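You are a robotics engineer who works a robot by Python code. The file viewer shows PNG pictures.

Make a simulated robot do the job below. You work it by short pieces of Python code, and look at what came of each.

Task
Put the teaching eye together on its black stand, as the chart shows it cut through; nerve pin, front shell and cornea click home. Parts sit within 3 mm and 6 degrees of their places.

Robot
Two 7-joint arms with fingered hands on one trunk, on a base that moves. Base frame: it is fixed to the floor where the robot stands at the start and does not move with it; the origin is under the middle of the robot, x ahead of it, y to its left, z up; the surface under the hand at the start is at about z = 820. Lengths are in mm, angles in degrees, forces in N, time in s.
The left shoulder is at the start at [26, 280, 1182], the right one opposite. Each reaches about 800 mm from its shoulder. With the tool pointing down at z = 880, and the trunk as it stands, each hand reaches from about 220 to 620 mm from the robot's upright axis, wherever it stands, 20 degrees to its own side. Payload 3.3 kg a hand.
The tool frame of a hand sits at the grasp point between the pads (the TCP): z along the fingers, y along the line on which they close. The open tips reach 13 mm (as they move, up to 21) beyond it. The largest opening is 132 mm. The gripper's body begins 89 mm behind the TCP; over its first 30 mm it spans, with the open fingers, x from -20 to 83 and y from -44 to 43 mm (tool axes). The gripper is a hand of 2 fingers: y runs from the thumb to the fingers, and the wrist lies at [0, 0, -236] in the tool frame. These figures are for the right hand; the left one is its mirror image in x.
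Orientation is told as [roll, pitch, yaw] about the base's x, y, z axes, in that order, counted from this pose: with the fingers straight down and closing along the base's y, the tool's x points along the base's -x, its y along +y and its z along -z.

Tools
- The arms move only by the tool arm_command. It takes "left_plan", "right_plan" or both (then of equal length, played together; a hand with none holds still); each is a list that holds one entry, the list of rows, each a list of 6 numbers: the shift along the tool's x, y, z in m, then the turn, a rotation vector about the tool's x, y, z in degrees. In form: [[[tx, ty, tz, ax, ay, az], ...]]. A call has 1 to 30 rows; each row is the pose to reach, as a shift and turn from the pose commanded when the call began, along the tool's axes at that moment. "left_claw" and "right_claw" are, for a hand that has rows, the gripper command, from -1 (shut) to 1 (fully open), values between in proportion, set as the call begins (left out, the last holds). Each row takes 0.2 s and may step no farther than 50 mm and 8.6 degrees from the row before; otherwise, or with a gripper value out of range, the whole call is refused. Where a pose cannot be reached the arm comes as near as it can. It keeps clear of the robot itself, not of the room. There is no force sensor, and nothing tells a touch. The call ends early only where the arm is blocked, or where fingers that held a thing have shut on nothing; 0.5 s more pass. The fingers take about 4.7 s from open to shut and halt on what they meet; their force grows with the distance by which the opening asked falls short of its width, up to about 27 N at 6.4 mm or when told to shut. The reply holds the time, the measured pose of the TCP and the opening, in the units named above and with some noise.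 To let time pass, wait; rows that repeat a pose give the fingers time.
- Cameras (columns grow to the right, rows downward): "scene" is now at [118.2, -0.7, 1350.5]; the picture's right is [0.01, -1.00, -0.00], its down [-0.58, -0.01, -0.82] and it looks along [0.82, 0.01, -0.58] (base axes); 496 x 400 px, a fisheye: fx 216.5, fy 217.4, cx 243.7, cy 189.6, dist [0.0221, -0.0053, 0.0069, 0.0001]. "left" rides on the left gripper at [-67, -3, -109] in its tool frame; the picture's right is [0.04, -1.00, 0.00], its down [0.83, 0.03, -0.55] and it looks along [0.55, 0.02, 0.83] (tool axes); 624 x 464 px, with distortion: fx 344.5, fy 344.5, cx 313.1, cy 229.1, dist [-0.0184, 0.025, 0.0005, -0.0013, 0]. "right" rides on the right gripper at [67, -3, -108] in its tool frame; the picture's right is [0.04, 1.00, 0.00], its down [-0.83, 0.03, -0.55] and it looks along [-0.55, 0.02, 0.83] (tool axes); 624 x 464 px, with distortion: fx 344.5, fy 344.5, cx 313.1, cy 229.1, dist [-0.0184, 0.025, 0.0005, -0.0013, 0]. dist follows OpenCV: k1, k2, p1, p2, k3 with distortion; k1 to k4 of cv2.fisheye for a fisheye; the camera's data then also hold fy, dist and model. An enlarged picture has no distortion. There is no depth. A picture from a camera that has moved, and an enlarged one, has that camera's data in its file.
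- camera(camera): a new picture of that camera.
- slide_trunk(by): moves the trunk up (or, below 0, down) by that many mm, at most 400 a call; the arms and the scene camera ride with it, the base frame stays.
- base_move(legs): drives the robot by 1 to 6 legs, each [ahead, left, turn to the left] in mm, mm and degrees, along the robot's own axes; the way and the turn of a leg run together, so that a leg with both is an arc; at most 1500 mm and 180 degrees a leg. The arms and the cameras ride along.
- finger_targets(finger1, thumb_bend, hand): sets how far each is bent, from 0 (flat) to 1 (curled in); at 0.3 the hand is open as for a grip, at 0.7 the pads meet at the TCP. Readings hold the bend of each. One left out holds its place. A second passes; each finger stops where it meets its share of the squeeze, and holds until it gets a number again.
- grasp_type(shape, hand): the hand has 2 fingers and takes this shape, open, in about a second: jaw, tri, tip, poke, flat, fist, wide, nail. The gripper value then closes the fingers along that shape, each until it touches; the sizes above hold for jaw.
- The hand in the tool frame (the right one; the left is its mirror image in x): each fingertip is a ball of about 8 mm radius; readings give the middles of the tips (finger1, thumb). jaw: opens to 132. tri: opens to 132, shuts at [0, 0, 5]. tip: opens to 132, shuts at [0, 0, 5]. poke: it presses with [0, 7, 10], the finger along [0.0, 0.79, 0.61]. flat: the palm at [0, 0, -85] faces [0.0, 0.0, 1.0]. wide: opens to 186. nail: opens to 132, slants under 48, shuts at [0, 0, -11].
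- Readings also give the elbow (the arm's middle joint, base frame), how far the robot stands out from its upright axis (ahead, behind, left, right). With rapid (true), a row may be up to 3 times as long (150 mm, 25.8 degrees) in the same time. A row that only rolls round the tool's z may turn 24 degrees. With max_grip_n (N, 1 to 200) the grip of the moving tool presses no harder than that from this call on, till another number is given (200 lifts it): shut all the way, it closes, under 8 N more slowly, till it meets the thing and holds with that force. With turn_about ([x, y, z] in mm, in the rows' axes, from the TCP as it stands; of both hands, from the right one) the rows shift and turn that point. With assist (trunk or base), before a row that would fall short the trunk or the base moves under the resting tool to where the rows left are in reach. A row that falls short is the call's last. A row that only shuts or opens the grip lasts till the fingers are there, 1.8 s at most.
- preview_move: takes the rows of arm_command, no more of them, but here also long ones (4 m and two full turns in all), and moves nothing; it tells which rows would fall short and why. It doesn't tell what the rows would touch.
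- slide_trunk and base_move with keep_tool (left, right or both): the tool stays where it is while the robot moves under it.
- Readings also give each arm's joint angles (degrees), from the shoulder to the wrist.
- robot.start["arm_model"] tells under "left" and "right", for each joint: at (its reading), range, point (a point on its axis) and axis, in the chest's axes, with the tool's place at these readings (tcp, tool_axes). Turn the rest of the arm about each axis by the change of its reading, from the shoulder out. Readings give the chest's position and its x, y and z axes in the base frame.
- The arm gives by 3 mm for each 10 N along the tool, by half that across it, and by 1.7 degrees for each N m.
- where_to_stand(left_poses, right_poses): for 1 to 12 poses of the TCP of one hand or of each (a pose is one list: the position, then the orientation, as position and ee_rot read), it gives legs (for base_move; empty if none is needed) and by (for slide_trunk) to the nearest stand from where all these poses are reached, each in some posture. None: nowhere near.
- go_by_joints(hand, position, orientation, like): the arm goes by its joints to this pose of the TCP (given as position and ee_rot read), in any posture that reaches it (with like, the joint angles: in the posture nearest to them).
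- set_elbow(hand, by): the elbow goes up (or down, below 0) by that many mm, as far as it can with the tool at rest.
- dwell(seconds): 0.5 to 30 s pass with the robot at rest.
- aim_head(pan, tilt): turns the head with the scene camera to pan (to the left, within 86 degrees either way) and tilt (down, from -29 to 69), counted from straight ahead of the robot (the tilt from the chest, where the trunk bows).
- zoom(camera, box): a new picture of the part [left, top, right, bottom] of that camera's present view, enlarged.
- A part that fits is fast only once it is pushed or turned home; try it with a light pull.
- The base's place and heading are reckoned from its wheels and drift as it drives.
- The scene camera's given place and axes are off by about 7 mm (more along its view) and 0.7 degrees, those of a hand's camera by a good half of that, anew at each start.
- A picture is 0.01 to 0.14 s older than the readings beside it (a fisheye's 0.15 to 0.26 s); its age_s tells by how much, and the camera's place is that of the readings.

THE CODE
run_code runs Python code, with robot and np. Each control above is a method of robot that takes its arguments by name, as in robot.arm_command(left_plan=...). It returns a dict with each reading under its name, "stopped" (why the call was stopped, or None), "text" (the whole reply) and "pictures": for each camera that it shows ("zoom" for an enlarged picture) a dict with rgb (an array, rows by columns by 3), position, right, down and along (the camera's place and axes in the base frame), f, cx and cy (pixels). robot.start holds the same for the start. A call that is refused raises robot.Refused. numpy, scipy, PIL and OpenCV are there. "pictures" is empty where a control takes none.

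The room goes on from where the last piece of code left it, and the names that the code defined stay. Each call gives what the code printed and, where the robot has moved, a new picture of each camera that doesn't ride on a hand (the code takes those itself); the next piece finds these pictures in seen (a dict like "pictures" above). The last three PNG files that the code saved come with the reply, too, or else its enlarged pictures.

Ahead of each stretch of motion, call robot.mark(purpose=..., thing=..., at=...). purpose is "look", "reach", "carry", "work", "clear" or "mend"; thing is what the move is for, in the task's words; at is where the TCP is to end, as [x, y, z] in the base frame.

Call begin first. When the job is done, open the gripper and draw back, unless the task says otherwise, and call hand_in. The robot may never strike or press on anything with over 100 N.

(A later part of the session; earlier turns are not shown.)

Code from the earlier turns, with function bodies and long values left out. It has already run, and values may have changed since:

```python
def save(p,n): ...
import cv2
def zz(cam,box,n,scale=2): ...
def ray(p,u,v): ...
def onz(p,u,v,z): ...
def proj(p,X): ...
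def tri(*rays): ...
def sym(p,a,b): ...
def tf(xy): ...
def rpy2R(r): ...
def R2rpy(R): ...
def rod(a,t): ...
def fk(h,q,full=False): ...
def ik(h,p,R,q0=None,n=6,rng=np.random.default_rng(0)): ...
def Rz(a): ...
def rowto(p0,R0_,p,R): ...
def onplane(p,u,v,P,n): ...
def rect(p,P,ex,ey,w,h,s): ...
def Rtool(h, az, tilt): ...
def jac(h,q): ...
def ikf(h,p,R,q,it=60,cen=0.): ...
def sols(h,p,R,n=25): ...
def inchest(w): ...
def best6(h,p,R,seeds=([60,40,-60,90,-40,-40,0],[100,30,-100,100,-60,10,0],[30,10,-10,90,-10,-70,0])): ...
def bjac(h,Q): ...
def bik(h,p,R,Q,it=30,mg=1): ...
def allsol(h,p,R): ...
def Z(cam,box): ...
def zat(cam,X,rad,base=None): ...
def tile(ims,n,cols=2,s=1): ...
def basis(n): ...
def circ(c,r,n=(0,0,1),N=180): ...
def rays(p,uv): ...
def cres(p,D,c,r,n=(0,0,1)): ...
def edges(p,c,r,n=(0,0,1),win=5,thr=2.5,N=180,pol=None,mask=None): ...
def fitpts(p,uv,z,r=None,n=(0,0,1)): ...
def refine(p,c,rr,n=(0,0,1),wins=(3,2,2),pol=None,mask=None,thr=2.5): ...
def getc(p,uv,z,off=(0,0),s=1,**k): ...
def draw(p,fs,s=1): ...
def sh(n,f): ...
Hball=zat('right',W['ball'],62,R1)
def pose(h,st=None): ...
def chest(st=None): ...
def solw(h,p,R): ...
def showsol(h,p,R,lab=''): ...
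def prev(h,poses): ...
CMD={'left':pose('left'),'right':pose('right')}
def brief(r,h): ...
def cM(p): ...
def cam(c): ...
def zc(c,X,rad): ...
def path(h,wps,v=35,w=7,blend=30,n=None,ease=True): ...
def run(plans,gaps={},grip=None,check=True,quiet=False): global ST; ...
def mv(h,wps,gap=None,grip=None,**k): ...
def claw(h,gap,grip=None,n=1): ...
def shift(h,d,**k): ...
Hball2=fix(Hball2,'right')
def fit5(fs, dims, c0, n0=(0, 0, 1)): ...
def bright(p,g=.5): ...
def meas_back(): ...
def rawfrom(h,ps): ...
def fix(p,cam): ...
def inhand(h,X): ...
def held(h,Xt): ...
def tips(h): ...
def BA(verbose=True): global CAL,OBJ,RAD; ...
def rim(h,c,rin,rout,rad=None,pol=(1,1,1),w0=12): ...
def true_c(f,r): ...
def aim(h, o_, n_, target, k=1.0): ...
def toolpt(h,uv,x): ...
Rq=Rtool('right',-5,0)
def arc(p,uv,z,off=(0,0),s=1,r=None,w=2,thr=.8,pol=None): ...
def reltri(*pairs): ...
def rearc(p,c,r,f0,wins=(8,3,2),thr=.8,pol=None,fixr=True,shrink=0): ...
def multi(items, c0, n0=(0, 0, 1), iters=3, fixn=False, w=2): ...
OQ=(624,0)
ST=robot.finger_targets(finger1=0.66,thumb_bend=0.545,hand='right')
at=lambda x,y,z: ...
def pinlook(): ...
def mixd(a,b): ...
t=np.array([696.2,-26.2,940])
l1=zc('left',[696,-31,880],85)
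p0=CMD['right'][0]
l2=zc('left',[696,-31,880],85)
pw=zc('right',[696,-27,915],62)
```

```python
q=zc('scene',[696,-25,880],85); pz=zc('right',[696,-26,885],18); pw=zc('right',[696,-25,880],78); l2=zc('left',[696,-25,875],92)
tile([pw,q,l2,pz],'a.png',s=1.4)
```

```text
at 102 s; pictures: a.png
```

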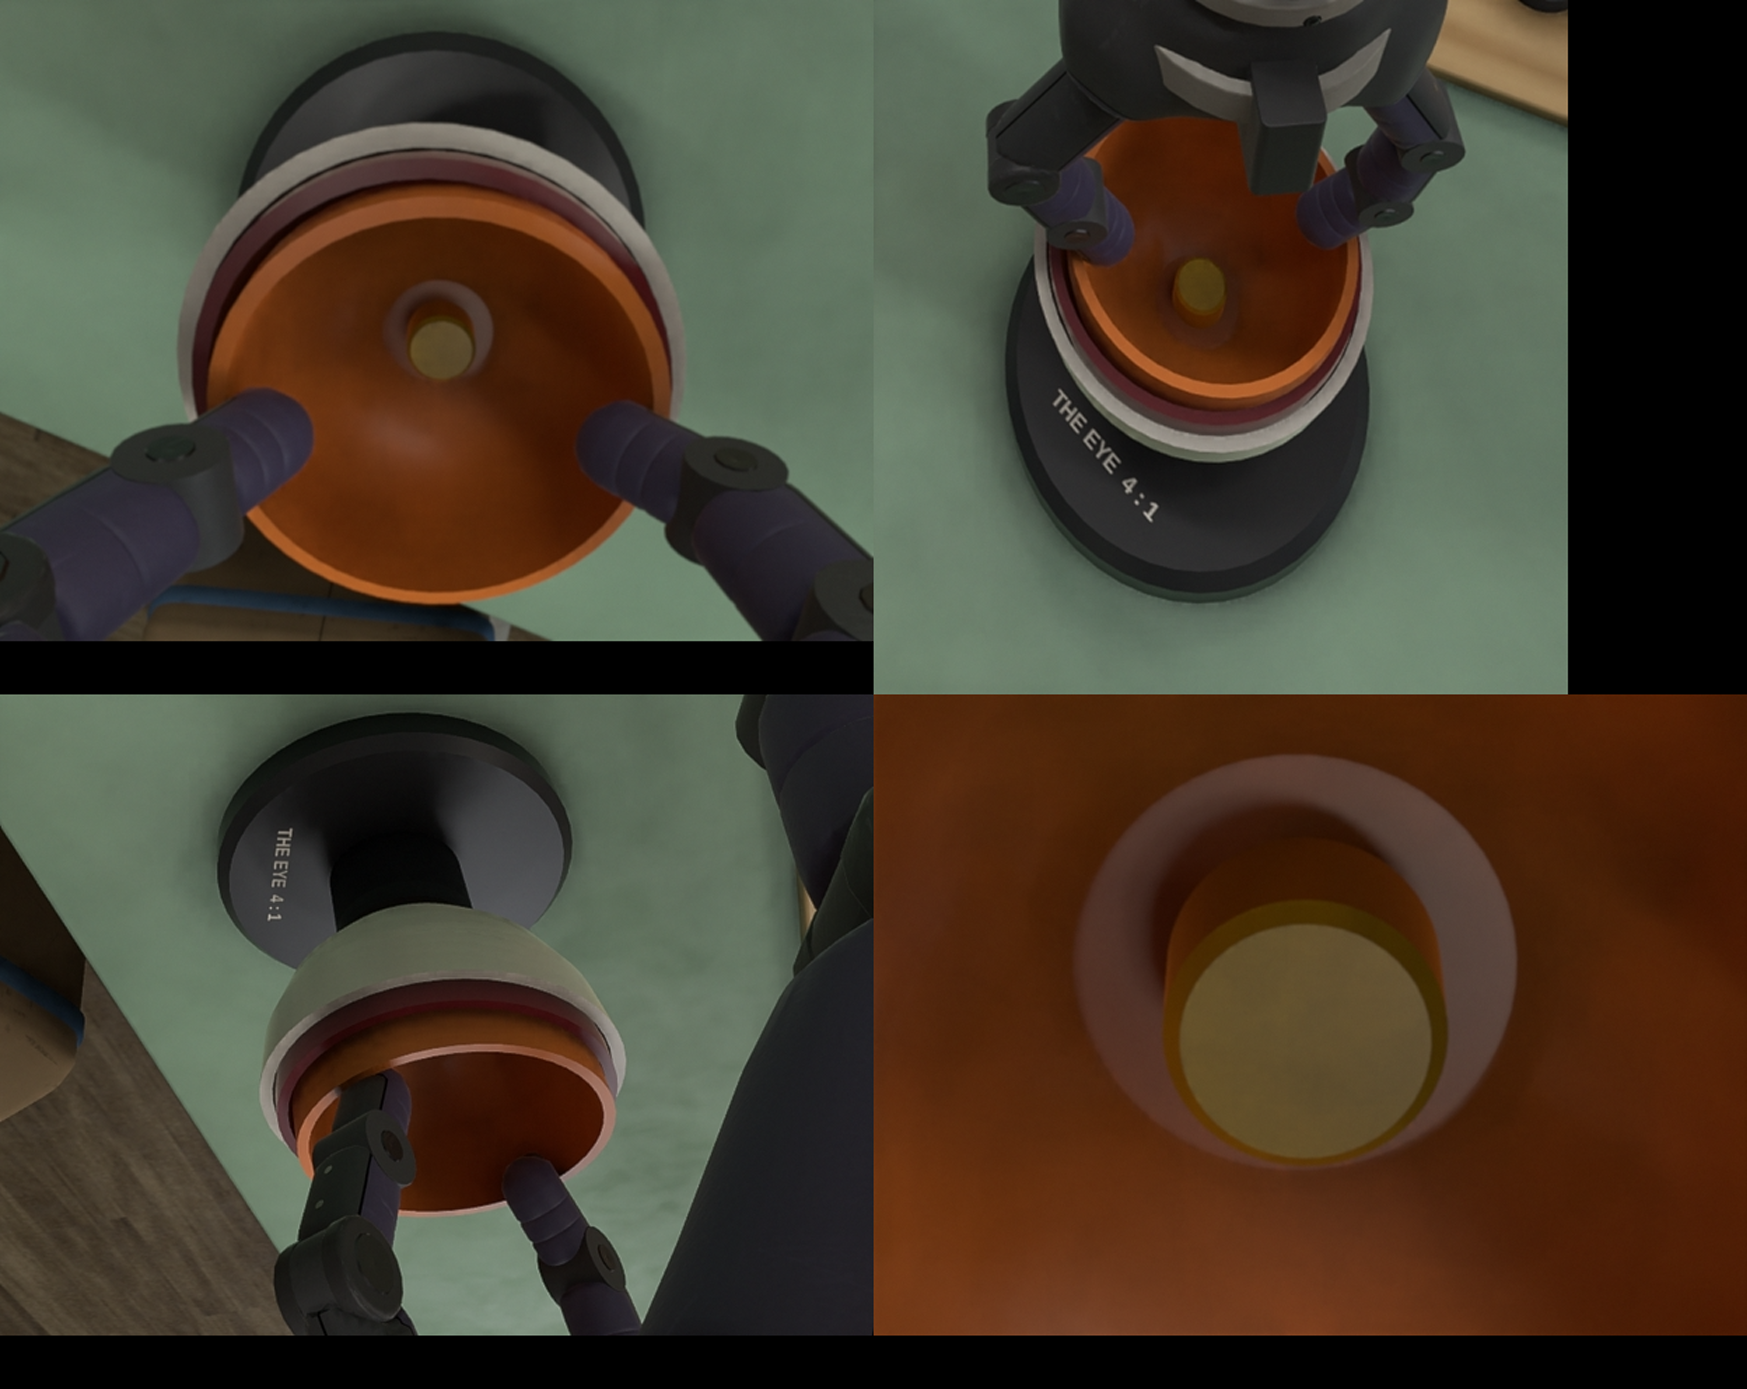

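```python
print('hand: ret'); cr2,nr2,f4=multi([(pw,[(230,385),(265,305),(340,242),(435,217),(540,243),(620,315),(654,400)],(0,0),1.4,39.05,52.4,(1,1,1)),(pw,[(265,535),(335,585),(435,604),(545,577),(612,522)],(0,0),1.4,42.08,52.4,(-1,0,0)),(pz,[(1190,1143),(1100,1060),(1073,965),(1130,825),(1295,754),(1450,815),(1518,962),(1485,1075),(1400,1146)],(624,496),1.4,12.93,3,None)],[696,-27,875])
print('back');cb2,nb2,f5=multi([(pw,[(185,410),(178,345),(220,225),(315,148),(430,123),(545,150),(640,232),(686,360)],(0,0),1.4,50,56.4,None)],[696,-25,856],fixn=True)
print('stand');multi([(pw,[(239,190),(270,115),(345,53),(437,31),(540,58),(615,130),(644,220)],(0,0),1.4,59.9,10,(1,1,1))],[696,-25,820],fixn=True)
fp=getc(pz,[(1180,1042),(1305,924),(1432,1042),(1305,1158)],cr2[2]+14,off=(624,496),s=1.4,thr=1,pol=(0,0,-1)); sh('pin top',fp); print(true_c(fp,7.03))
print('scene: stand');cs,_,f1=multi([(q,[(1035,280),(1016,370),(1045,470),(1115,548),(1200,571),(1300,528),(1358,400)],OQ,1.4,55.88,14,None)],[697,-25,820],fixn=True)
print('back');cbk,nbk,f2=multi([(q,[(1036,240),(1040,300),(1072,370),(1140,430),(1222,449),(1310,415),(1372,300)],OQ,1.4,50,56.4,(-1,0,-1))],[697,-28,856],fixn=True)
print('ret');multi([(q,[(1083,275),(1110,330),(1160,372),(1220,385),(1290,360),(1335,305),(1346,255)],OQ,1.4,39.0,52.4,(1,1,1))],[697,-28,876],fixn=True)
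```

```text
hand: ret
  origin [696.58, -24.81, 875.21] lean [-0.25, -1.84] rms 0.09 [77, 56, 147]
back
  origin [697.04, -24.37, 857.53] lean [0.0, -0.0] rms 0.05 [87]
stand
  origin [697.68, -23.94, 822.13] lean [-0.0, -0.0] rms 0.05 [72]
pin top [696.63, -25.65, 889.21] r 7.03 n 180 rms 0.04
[696.7 -25.7 889.3]
scene: stand
  origin [696.91, -23.17, 819.73] lean [0.0, 0.0] rms 0.09 [91]
back
  origin [696.72, -23.34, 855.39] lean [0.0, -0.0] rms 0.13 [76]
ret
  origin [697.46, -26.19, 869.33] lean [0.0, -0.0] rms 0.08 [76]
at 102 s; pictures: none, as the robot has not moved
```

```python
p0=CMD['right'][0]; d=np.array([698.4-697.2,2.3+23.7,0])
robot.mark(purpose='mend',thing='black stand',at=(p0+d-[0,0,4]).tolist())
run({'right':[(p0+[0,0,2],Rq),(p0+d*.05+[0,0,4],Rq)]+[(p0+d*s+[0,0,4.5],Rq) for s in (.2,.42,.65,.85,.96,1)]})
def standq(c0):
    q=zc('scene',np.r_[c0[:2],880],85); cu=proj(q,np.r_[c0[:2],905])[0]; ru=np.abs(proj(q,circ(np.r_[c0[:2],905],54))-cu).max(0)
    b=refine(q,np.r_[c0[:2],834],55.88,wins=(7,3,2),thr=.7,pol=(-1,-1,-1),mask=lambda E:np.linalg.norm((E-cu)/ru,axis=1)>1); sh('stand (scene)',b)
    f=refine(q,np.r_[b['c'][:2],912.2],50,wins=(6,3,2),pol=(-1,0,-1),mask=lambda E:E[:,1]>cu[1]); sh('back rim (scene)',f); return q,b,f
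q,b,f=standq([698.4,2.3]); pz=zc('right',[698,0,892],18); pw=zc('right',[698,1,885],78); l2=zc('left',[698,2,875],92)
tile([pw,draw(q,[b,f]),l2,pz],'a.png',s=1.4)
```

```text
t 103.5 stopped: None right [696.3, 0.6, 935.7] [0.1, 0.0, 175.1] gap 51.1 bend [0.56, 0.53] tips [[-0.5, 31.3, 4.3], [-0.2, -33.4, 3.8]] 
  q [117.7, -7.5, -103.9, 103.0, -67.2, 21.2, -73.6] chest [419.4, 65.9, 1182.4] [406.6, 66.6, -9.7]
  rows 8 err [-1.1, 2.7, -2.6] [-0.1, 0.01, 0.1]
stand (scene) [700.43, 1.95, 834.0] r 56.48 n 69 rms 0.07
back rim (scene) [700.96, 0.52, 912.2] r 50.38 n 76 rms 0.10
at 104 s; pictures: scene, a.png
```

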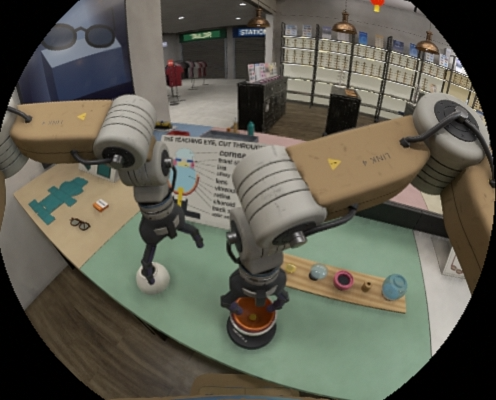

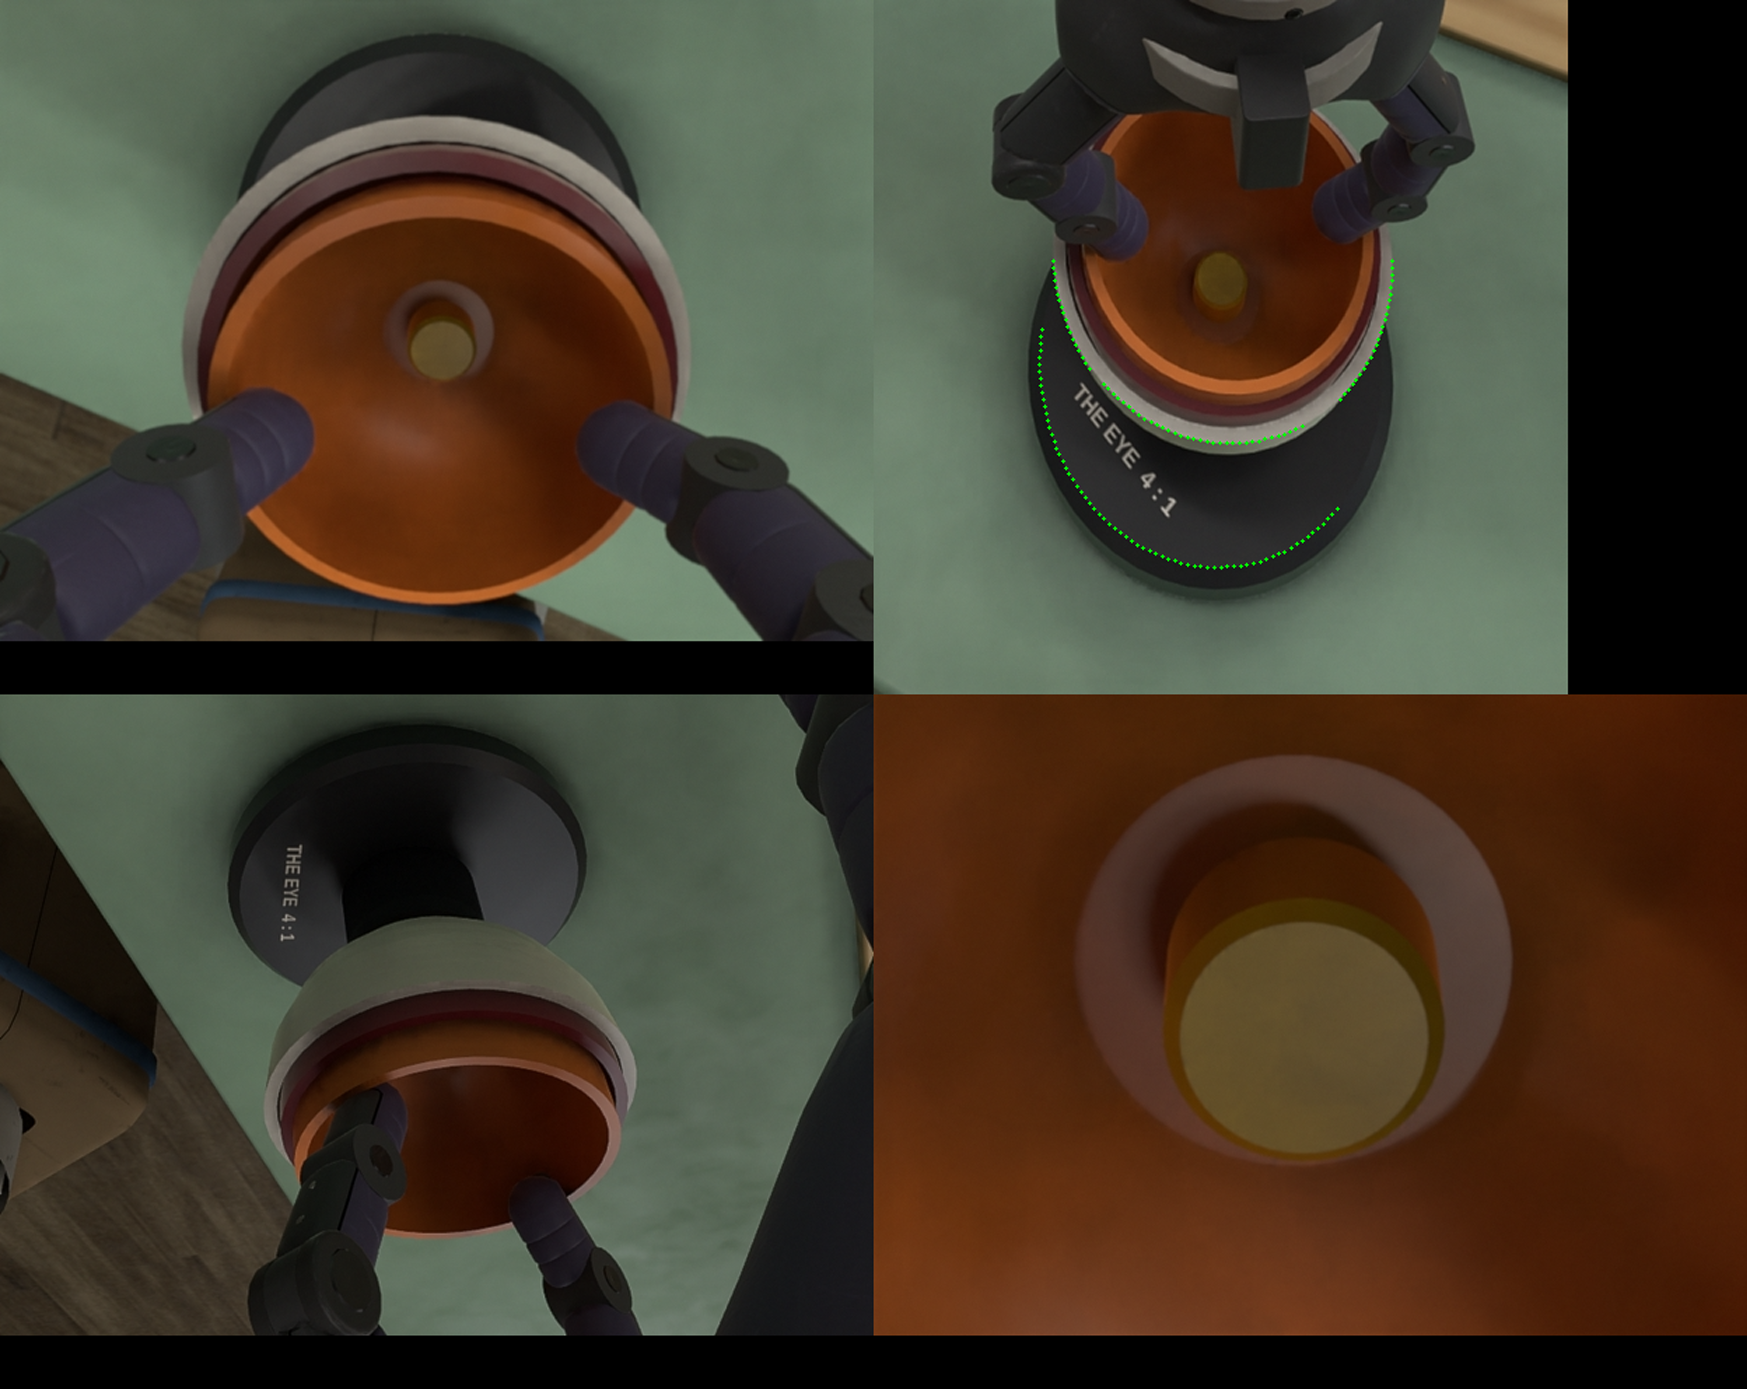

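```python
p0=CMD['right'][0]
run({'right':[(p0+[-.3,0,-d],Rq) for d in (2.5,5,7,8.7)]})
robot.mark(purpose='clear',thing='retina',at=(p0+[0,0,10]).tolist())
claw('right',34)
q,b,f=standq([698.4,2.3]); pw=zc('right',[698,1,885],78)
tile([pw,draw(q,[b,f])],'a.png',s=1.4)
```

```text
t 104.7 stopped: None right [697.5, -0.4, 929.4] [0.1, 0.1, 175.1] gap 51.0 bend [0.56, 0.53] tips [[-0.5, 31.3, 4.3], [-0.2, -33.4, 3.8]] 
  q [117.0, -7.8, -104.5, 102.9, -66.9, 20.3, -73.6] chest [418.9, 65.8, 1182.5] [406.6, 66.6, -9.7]
  rows 4 err [0.4, 1.7, -0.2] [-0.11, -0.09, 0.1]
t 106.0 stopped: None right [697.5, -0.5, 929.3] [0.0, 0.0, 175.1] gap 32.8 bend [0.6, 0.6] tips [[-0.4, 24.1, 5.3], [0.0, -25.0, 5.1]] 
  q [116.9, -7.6, -104.5, 102.9, -66.9, 20.3, -73.7] chest [418.9, 66.0, 1182.5] [406.6, 66.6, -9.7]
  rows 1 err [0.4, 1.6, -0.3] [0.0, 0.0, 0.1]
stand (scene) [698.13, 2.35, 834.0] r 55.95 n 72 rms 0.06
back rim (scene) [697.78, 2.21, 912.2] r 49.99 n 80 rms 0.09
at 106 s; pictures: scene, a.png
```

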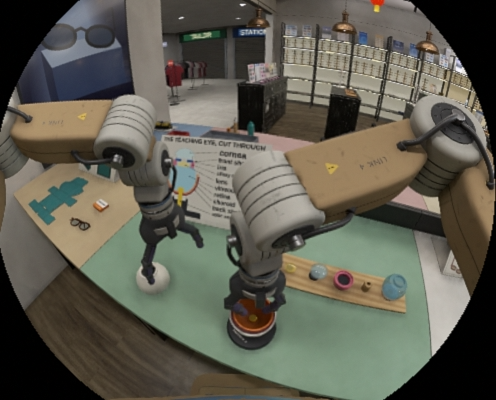

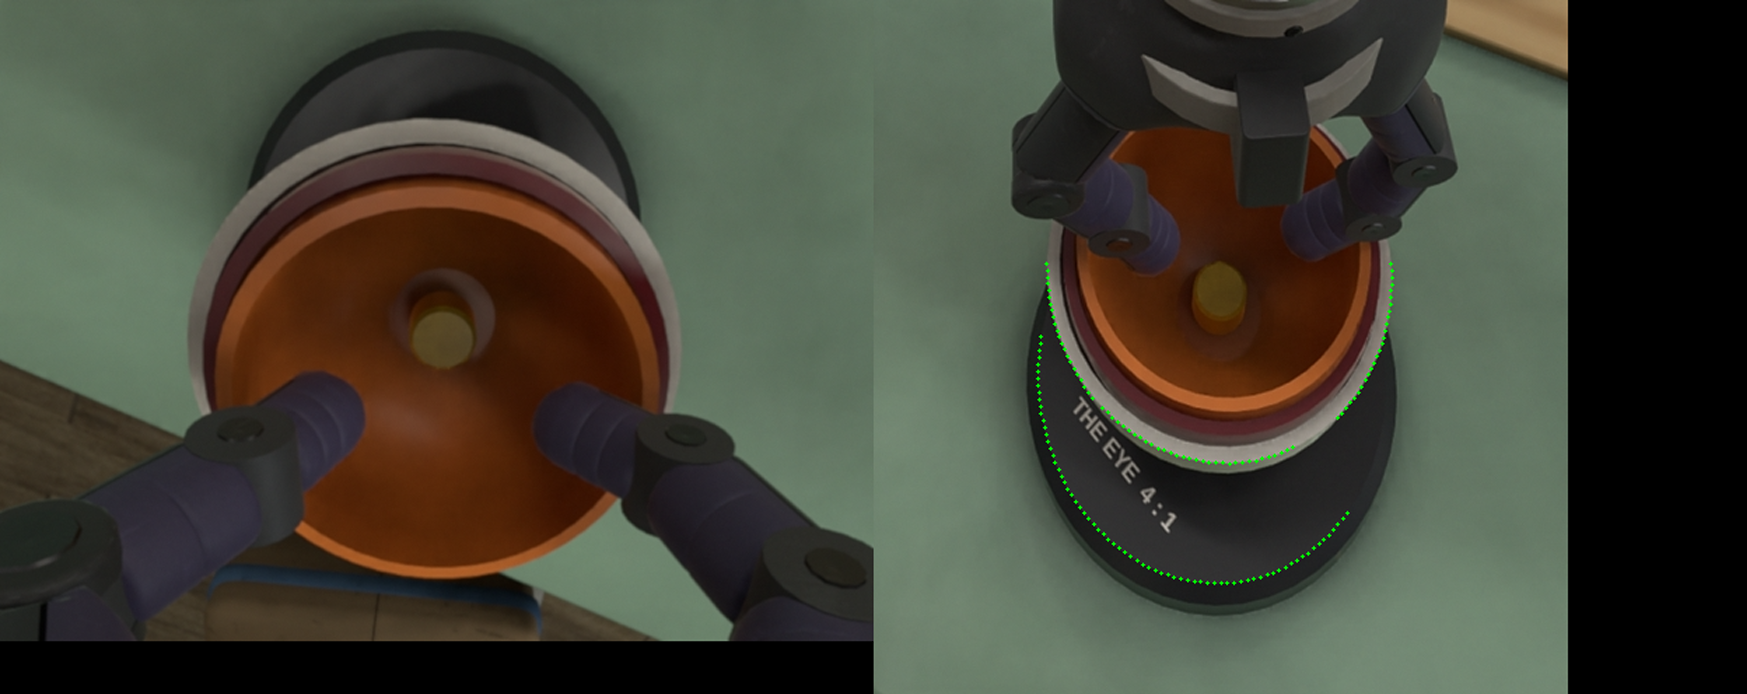

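```python
def pinm(c0,z=886):
    pz=zc('right',np.r_[c0,881],18); qz=zc('scene',np.r_[c0,890],20)
    fp=refine(pz,np.r_[c0,z],7.03,wins=(24,8,3,2),pol=(0,0,-1),thr=1); sh('pin hand',fp); print(true_c(fp,7.03))
    cu=proj(pz,fp['c'])[0]; ffl=refine(pz,np.r_[fp['c'][:2],874.6],12.93,wins=(24,8,3,2),pol=(0,0,-1),thr=1,mask=lambda E:E[:,1]<cu[1]); sh('flat',ffl)
    fpq=refine(qz,np.r_[c0,z],7.03,wins=(8,3,2),pol=(0,-1,-1),thr=1); sh('pin scene',fpq)
    tile([draw(pz,[fp,ffl]),draw(qz,[fpq])],'b.png',s=1.3); return fp,ffl,fpq
fp,ffl,fpq=pinm([697.5,0.3],887)
SC=np.array([698.3,2.2,820.]); shift('right',[0,0,18],n=2)
robot.mark(purpose='reach',thing='optic nerve pin',at=at(698,1,943)[0].tolist())
mv('right',[at(698,1,943)],gap=88,grip=200,n=10)
fp,ffl,fpq=pinm([697.5,0.8],887)
```

```text
pin hand [697.46, 0.38, 887.0] r 7.06 n 180 rms 0.03
[697.8   0.4 887.7]
flat [697.72, 0.52, 874.6] r 12.96 n 115 rms 0.05
pin scene [698.09, 0.99, 887.0] r 7.01 n 180 rms 0.06
t 106.7 stopped: None right [696.9, -1.2, 947.8] [0.0, 0.0, 175.1] gap 33.2 bend [0.6, 0.6] tips [[-0.1, 25.2, 5.3], [0.0, -25.0, 5.1]] 
  q [119.1, -6.9, -102.7, 103.1, -67.9, 22.6, -73.8] chest [417.5, 65.3, 1182.1] [406.6, 66.6, -9.7]
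  rows 2 err [-0.2, 0.9, 0.2] [0.0, 0.0, 0.1]
t 109.1 stopped: None right [693.0, -50.3, 948.0] [0.0, 0.0, 175.1] gap 88.3 bend [0.43, 0.44] tips [[-0.5, 51.6, 5.0], [0.7, -51.1, 5.1]] 
  q [120.1, 2.1, -104.6, 112.2, -66.7, 21.1, -74.4] chest [417.6, 64.9, 1181.6] [406.6, 66.6, -9.7]
  rows 10 err [-0.15, 0.68, 0.4] [0.0, 0.0, 0.1]
pin hand [698.08, 0.81, 887.0] r 7.10 n 180 rms 0.04
[698.6   0.3 888.6]
flat [698.31, 0.58, 874.6] r 12.95 n 94 rms 0.02
pin scene [698.08, 1.05, 887.0] r 7.00 n 180 rms 0.04
at 109 s; pictures: scene, b.png
```

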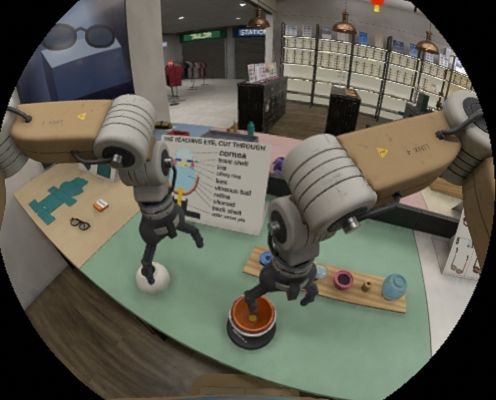

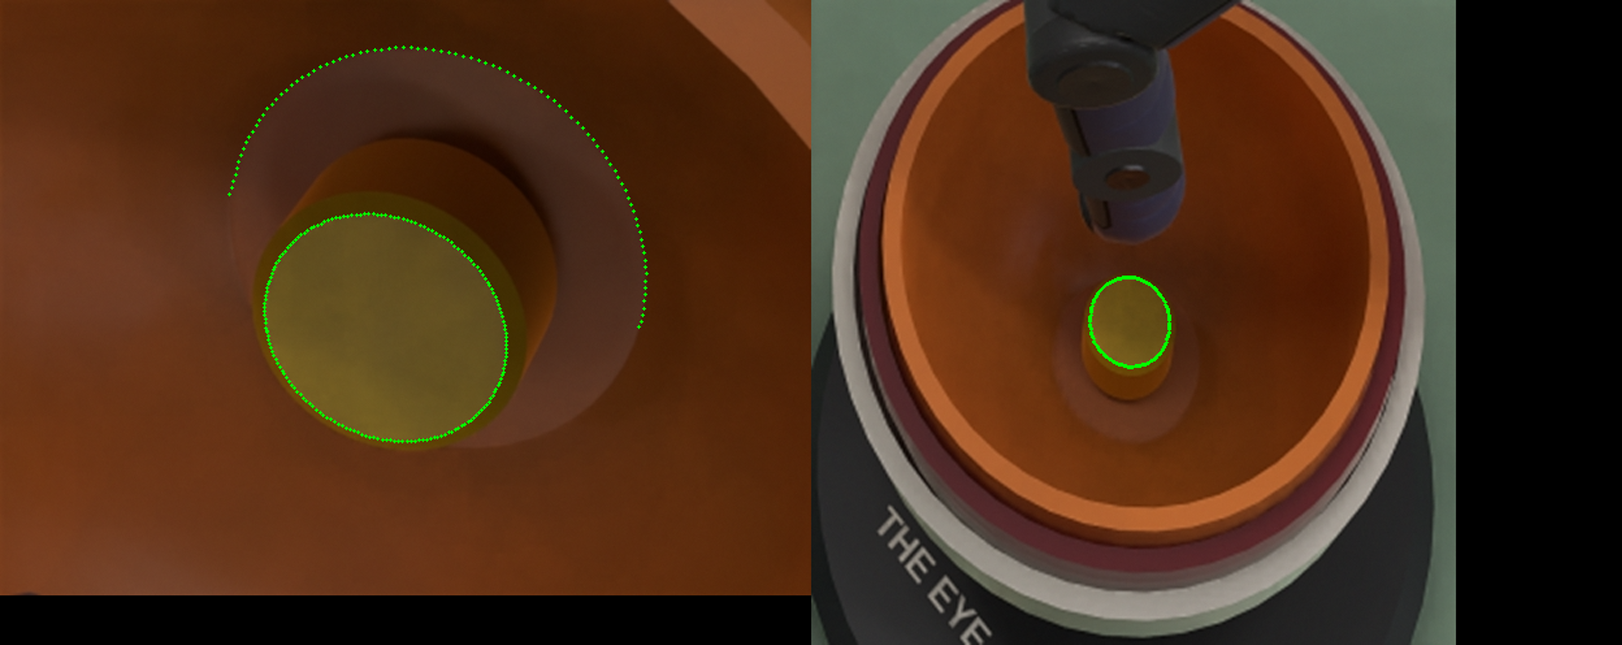

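```python
robot.mark(purpose='work',thing='optic nerve pin',at=at(698.3,-1.5,882.5)[0].tolist())
run({'right':[at(698.1,.8,z) for z in (933,917,903,896)]+[at(698.2,.6,893),at(698.2,0,890),at(698.2,-.7,887),at(698.1,-1.4,884.5),at(698.1,-2,882.5)]})
q,b,f=standq([698.2,2.3])
run({'right':[at(698.2,-.7,887),at(698.2,.8,893),at(698.2,1,905),at(698.2,1,925),at(698.2,1,943)]})
q,b,f=standq([698.2,2.3]); fp,ffl,fpq=pinm([698.2,1.8],885.5)
```

```text
t 111.4 stopped: None right [693.9, -51.4, 895.6] [-2.4, 0.1, 175.3] gap 89.9 bend [0.43, 0.43] tips [[-0.5, 51.6, 5.0], [0.2, -55.3, 3.9]] 
  q [112.3, 2.8, -109.5, 112.7, -62.9, 11.3, -75.9] chest [417.0, 65.6, 1182.8] [406.6, 66.6, -9.7]
  rows 9 err [0.65, 2.58, 8.5] [2.38, -0.3, 0.3]
stand (scene) [698.23, 2.5, 834.0] r 55.84 n 73 rms 0.07
back rim (scene) [698.15, 3.56, 912.2] r 49.88 n 79 rms 0.09
t 112.9 stopped: None right [692.5, -49.0, 947.9] [0.0, 0.0, 175.1] gap 87.4 bend [0.43, 0.44] tips [[-0.5, 51.6, 5.0], [0.4, -52.6, 5.2]] 
  q [119.6, 2.3, -104.0, 112.2, -67.5, 20.9, -74.6] chest [418.0, 63.6, 1181.2] [406.6, 66.6, -9.7]
  rows 5 err [-0.85, 1.98, 0.3] [0.0, 0.0, 0.1]
stand (scene) [698.12, 2.29, 834.0] r 55.91 n 72 rms 0.06
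back rim (scene) [698.04, 2.81, 912.2] r 49.91 n 77 rms 0.08
pin hand [699.32, 1.29, 885.5] r 7.00 n 180 rms 0.01
[699.    1.6 884.7]
flat [699.38, 2.02, 874.6] r 12.90 n 90 rms 0.02
pin scene [697.92, 2.1, 885.5] r 6.99 n 180 rms 0.04
at 113 s; pictures: scene, b.png
```

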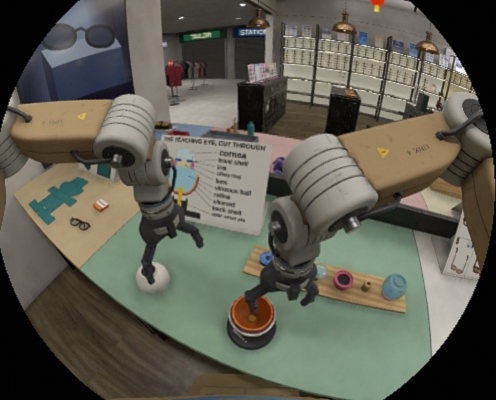

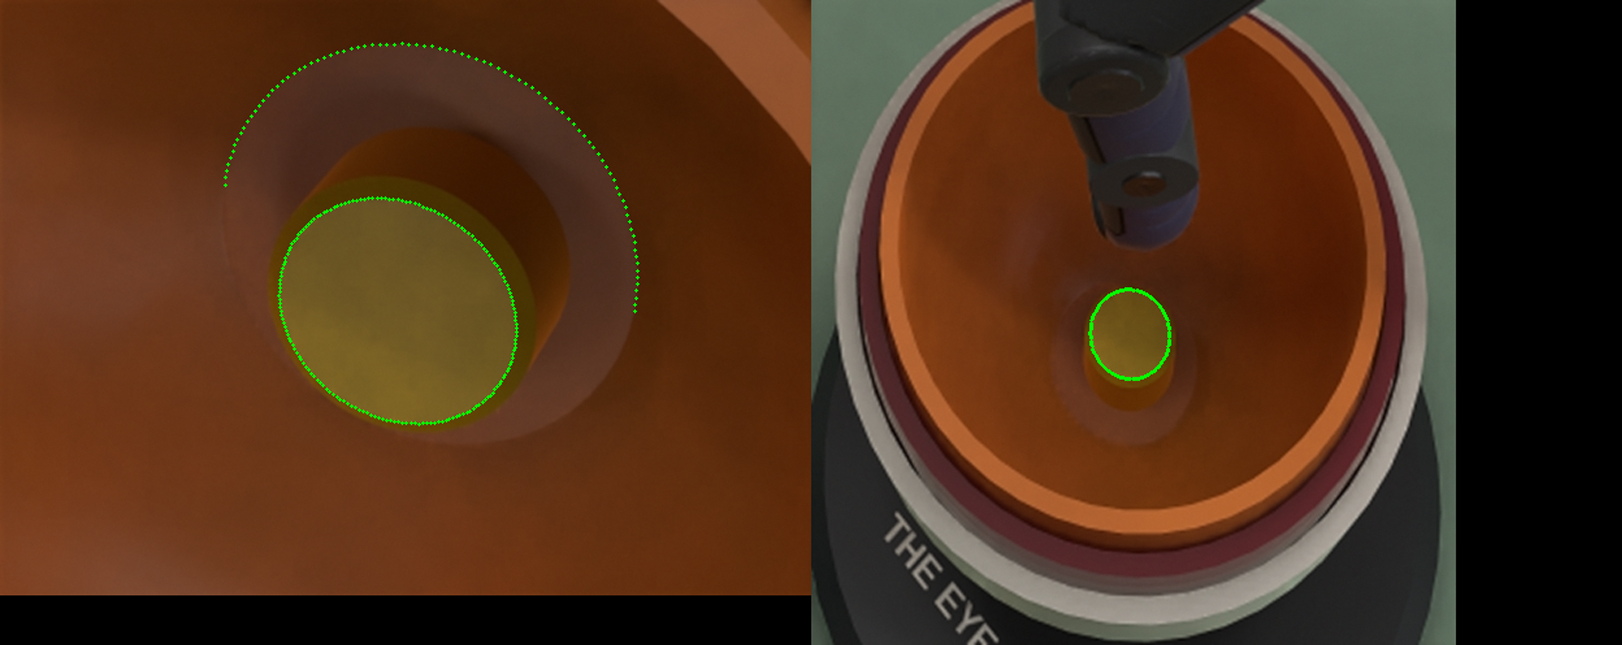

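```python
q=zc('scene',[698,2,860],72); cu=proj(q,[698,2.5,905])[0]; ru=np.abs(proj(q,circ([698,2.5,905],53))-cu).max(0)
b=refine(q,[698.1,2.3,834],55.88,wins=(3,2),thr=.5,mask=lambda E:np.linalg.norm((E-cu)/ru,axis=1)>1); sh('stand',b)
fpq=refine(q,[698,2.1,885.3],7.03,wins=(3,2),pol=(0,-1,-1),thr=1); sh('pin',fpq)
pw=zc('right',[698,2,850],70); cu=proj(pw,[698,2.5,905])[0]; poly=proj(pw,circ([699,2.5,909],53)).astype('float32')
bh=refine(pw,[699,1.5,830],59.88,wins=(5,3,2),pol=(1,1,1),mask=lambda E:np.array([cv2.pointPolygonTest(poly,(float(e[0]),float(e[1])),False)<0 for e in E])); sh('stand hand',bh); print(true_c(bh,59.88))
X=reltri((fpq,b['c']-[0,0,14]),(fp,true_c(bh,59.88)-[0,0,10]))
fit5([fp],[(7.03,0)],fp['c'])
tile([draw(q,[b,fpq]),draw(pw,[bh])],'a.png',s=1.4)
```

```text
stand [698.2, 2.33, 834.0] r 55.88 n 91 rms 0.08
pin [698.11, 2.08, 885.3] r 7.02 n 180 rms 0.06
stand hand [699.67, 1.58, 830.0] r 59.65 n 81 rms 0.06
[699.4   1.8 829.1]
  rel [-0.31, -0.26, 65.77] miss [0.07, 0.07]
  origin [699.02, 1.57, 884.66] lean x,y deg [-0.04, -0.03] rms 0.011
at 113 s; pictures: a.png
```

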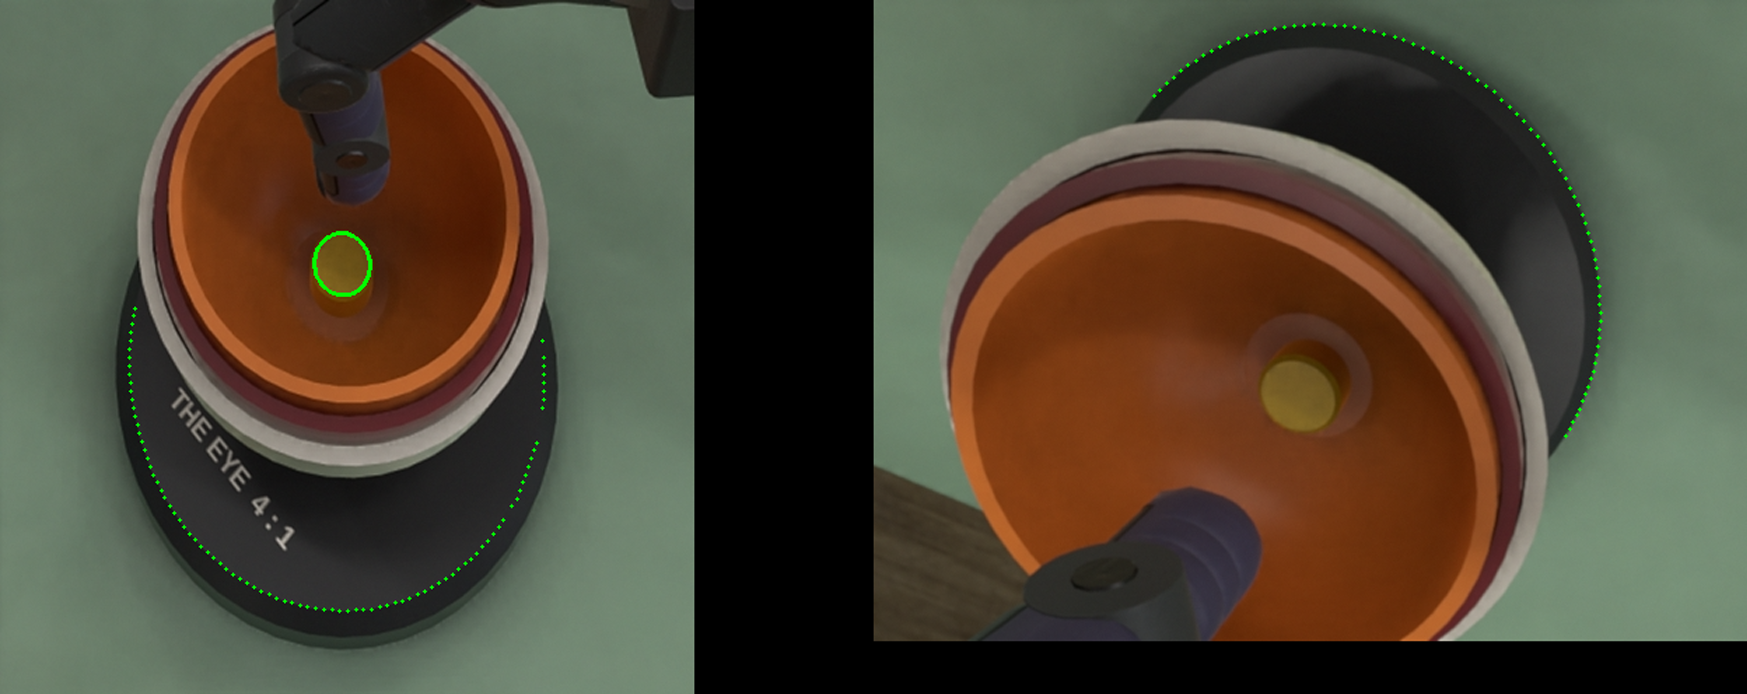

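```python
SC=np.array([698.6,2.0,820.])
fc1=getc(Hball2,[(795,770),(908,657),(1026,770),(908,880)],905,off=(624,458),wins=(3,2)); sh('collar',fc1); print(true_c(fc1,19.3))
Hball=fix(Hball,'right'); fc2=getc(Hball,[(848,335),(890,378),(1003,292),(960,255),(870,283),(975,350)],905,off=(624,0),wins=(3,2)); sh('collar',fc2)
BC=reltri((fc1,np.zeros(3)),(fc2,np.zeros(3)))
robot.mark(purpose='reach',thing='vitreous ball',at=(BC+[0,0,5]).tolist())
Rb_=Rtool('right',0,0); p0=CMD['right'][0]
mv('right',[(p0+[0,-25,18],Rq),(BC+[0,25,62],Rb_),(BC+[0,0,28],Rb_)],gap=52,v=38,blend=25)
pb_=zc('right',BC-[0,0,8],42); qb=zc('scene',BC-[0,0,20],55)
tile([draw(pb_,[(BC,19.3)]),qb],'a.png',s=1.6)
```

```text
collar [686.62, -408.66, 905.0] r 18.51 n 106 rms 0.15
[ 680.9 -404.2  894.3]
collar [670.74, -116.32, 905.0] r 11.91 n 114 rms 0.15
  rel [479.04, -255.85, 549.47] miss [14.39, 14.39]
t 114.9 stopped: stopped in row 8 (right hand): the arm was blocked; the commanded pose is now the measured one right [612.7, -132.9, 833.7] [0.0, 0.0, 176.8] gap 47.1 bend [0.56, 0.56] tips [[0.2, 31.1, 5.5], [-0.4, -30.4, 4.7]] 
  q [104.1, 13.0, -117.2, 135.7, -64.1, -8.3, -69.1] chest [417.6, 63.4, 1180.7] [406.6, 66.6, -9.7]
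  rows 15 err [133.66, 122.95, 256.23] [0.0, 0.0, -3.2]
time_s: 114.9
left_position: [811.4, 151.9, 980.0]
left_ee_rot: [-0.3, 0.1, 39.9]
left_finger_gap: 121.9
left_shape: jaw
left_bend: [0.33, 0.34]
left_fingertips: [[-0.3, 68.5, 5.5], [-0.1, -69.8, 5.0]]
left_joint angles: [124.3, 16.1, -112.4, 103.3, -70.2, 27.1, -44.0]
left_elbow: [735.8, 348.5, 1324.4]
right_position: [612.7, -132.9, 833.7]
right_ee_rot: [0.0, 0.0, 176.8]
right_finger_gap: 47.1
right_shape: jaw
right_bend: [0.56, 0.56]
right_fingertips: [[0.2, 31.1, 5.5], [-0.4, -30.4, 4.7]]
right_joint angles: [104.1, 13.0, -117.2, 135.7, -64.1, -8.3, -69.1]
right_elbow: [657.6, -303.5, 1234.8]
right joints allow a turn about the tool's z of: [240.0, -100.0]
trunk travel left (down, up): [-463.0, 298.0]
robot x, y, heading: [406.6, 66.6, -9.7]
stands out: [450.0, 310.0, 397.0, 396.0]
chest position: [417.6, 63.4, 1180.7]
chest axes: [[0.9839, -0.1755, -0.0327], [0.1756, 0.9845, -0.0002], [0.0323, -0.0055, 0.9995]]
head pan, tilt: [0.9, 35.0]
stopped in row 8 (right hand): the arm was blocked; the commanded pose is now the measured one
at 115 s; pictures: scene, a.png
```

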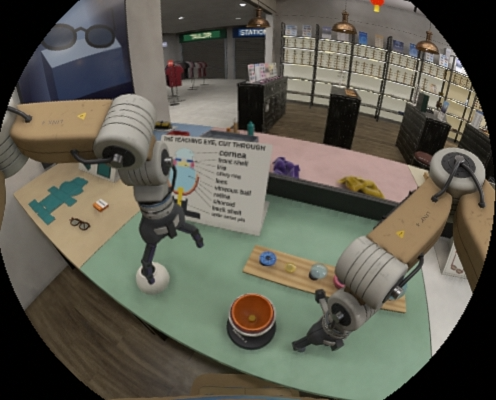

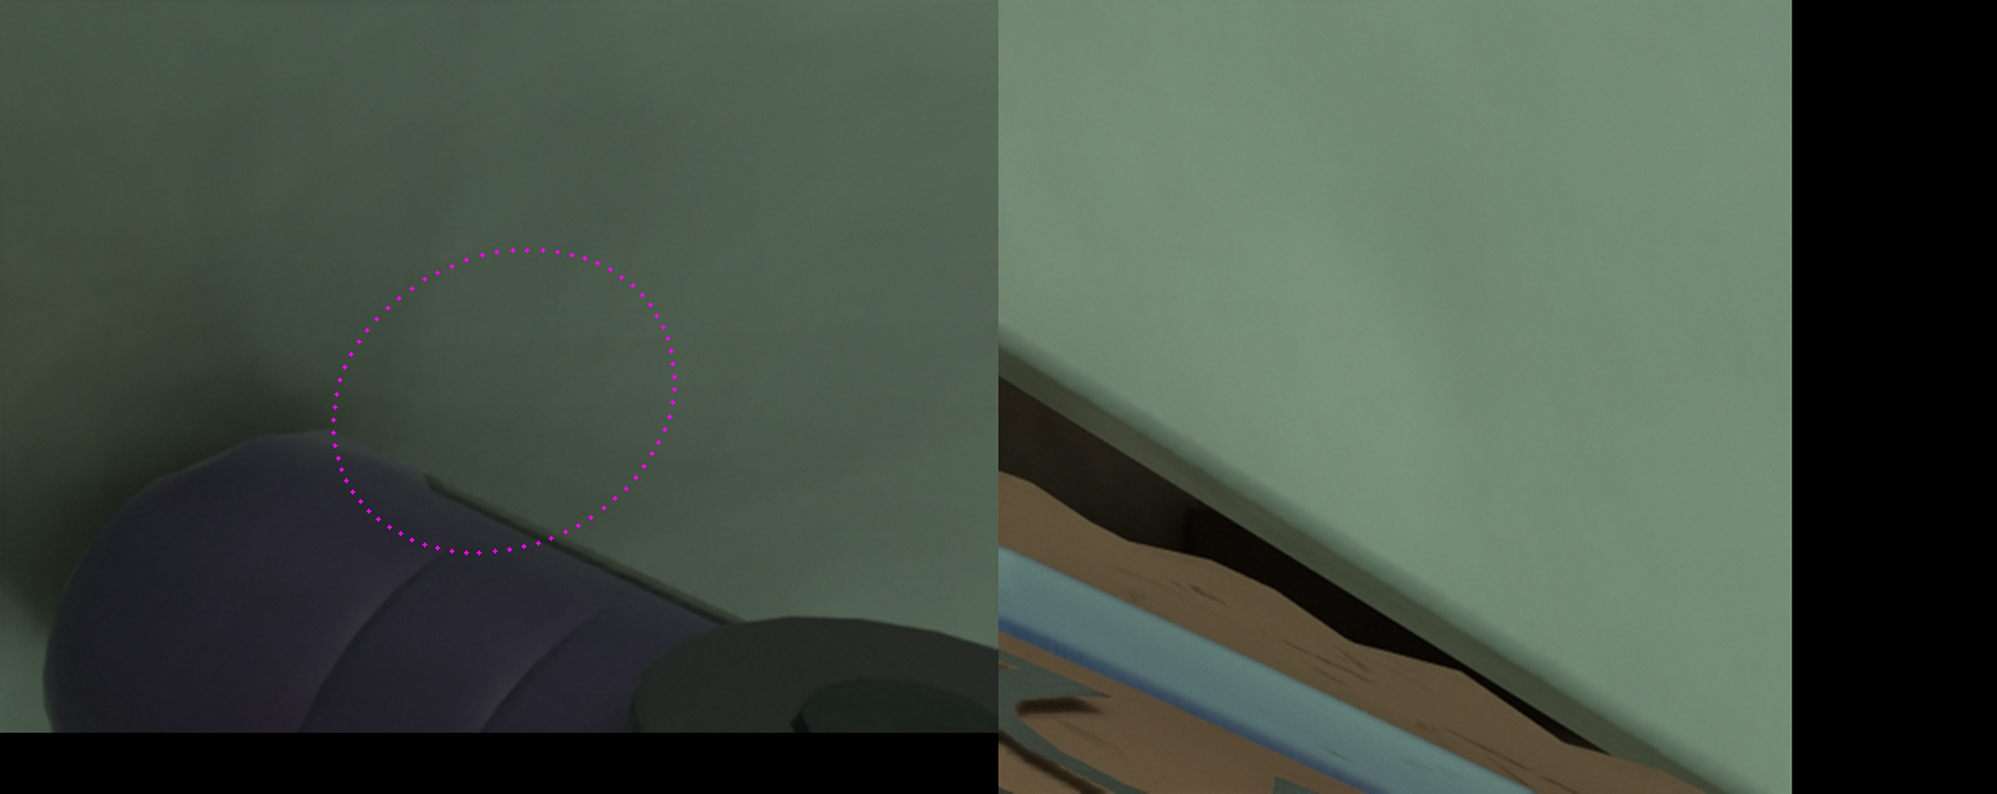

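```python
_run=run
def run(plans,*a,**k):
    for h,ps in plans.items():
        for p,R in ps: assert 836<p[2]<1150 and 590<p[0]<1100 and -620<p[1]<420,('target out of bounds',p)
    return _run(plans,*a,**k)
q,b,f=standq([698.2,2.3])
qb=zc('scene',[678,-402,880],55); pr_=cam('right')
tile([draw(q,[b,f]),qb,pr_,draw(Hball2,[fc1])],'a.png',s=1.4)
```

```text
stand (scene) [698.23, 2.38, 834.0] r 55.91 n 76 rms 0.07
back rim (scene) [698.17, 2.92, 912.2] r 49.94 n 78 rms 0.09
at 115 s; pictures: a.png
```

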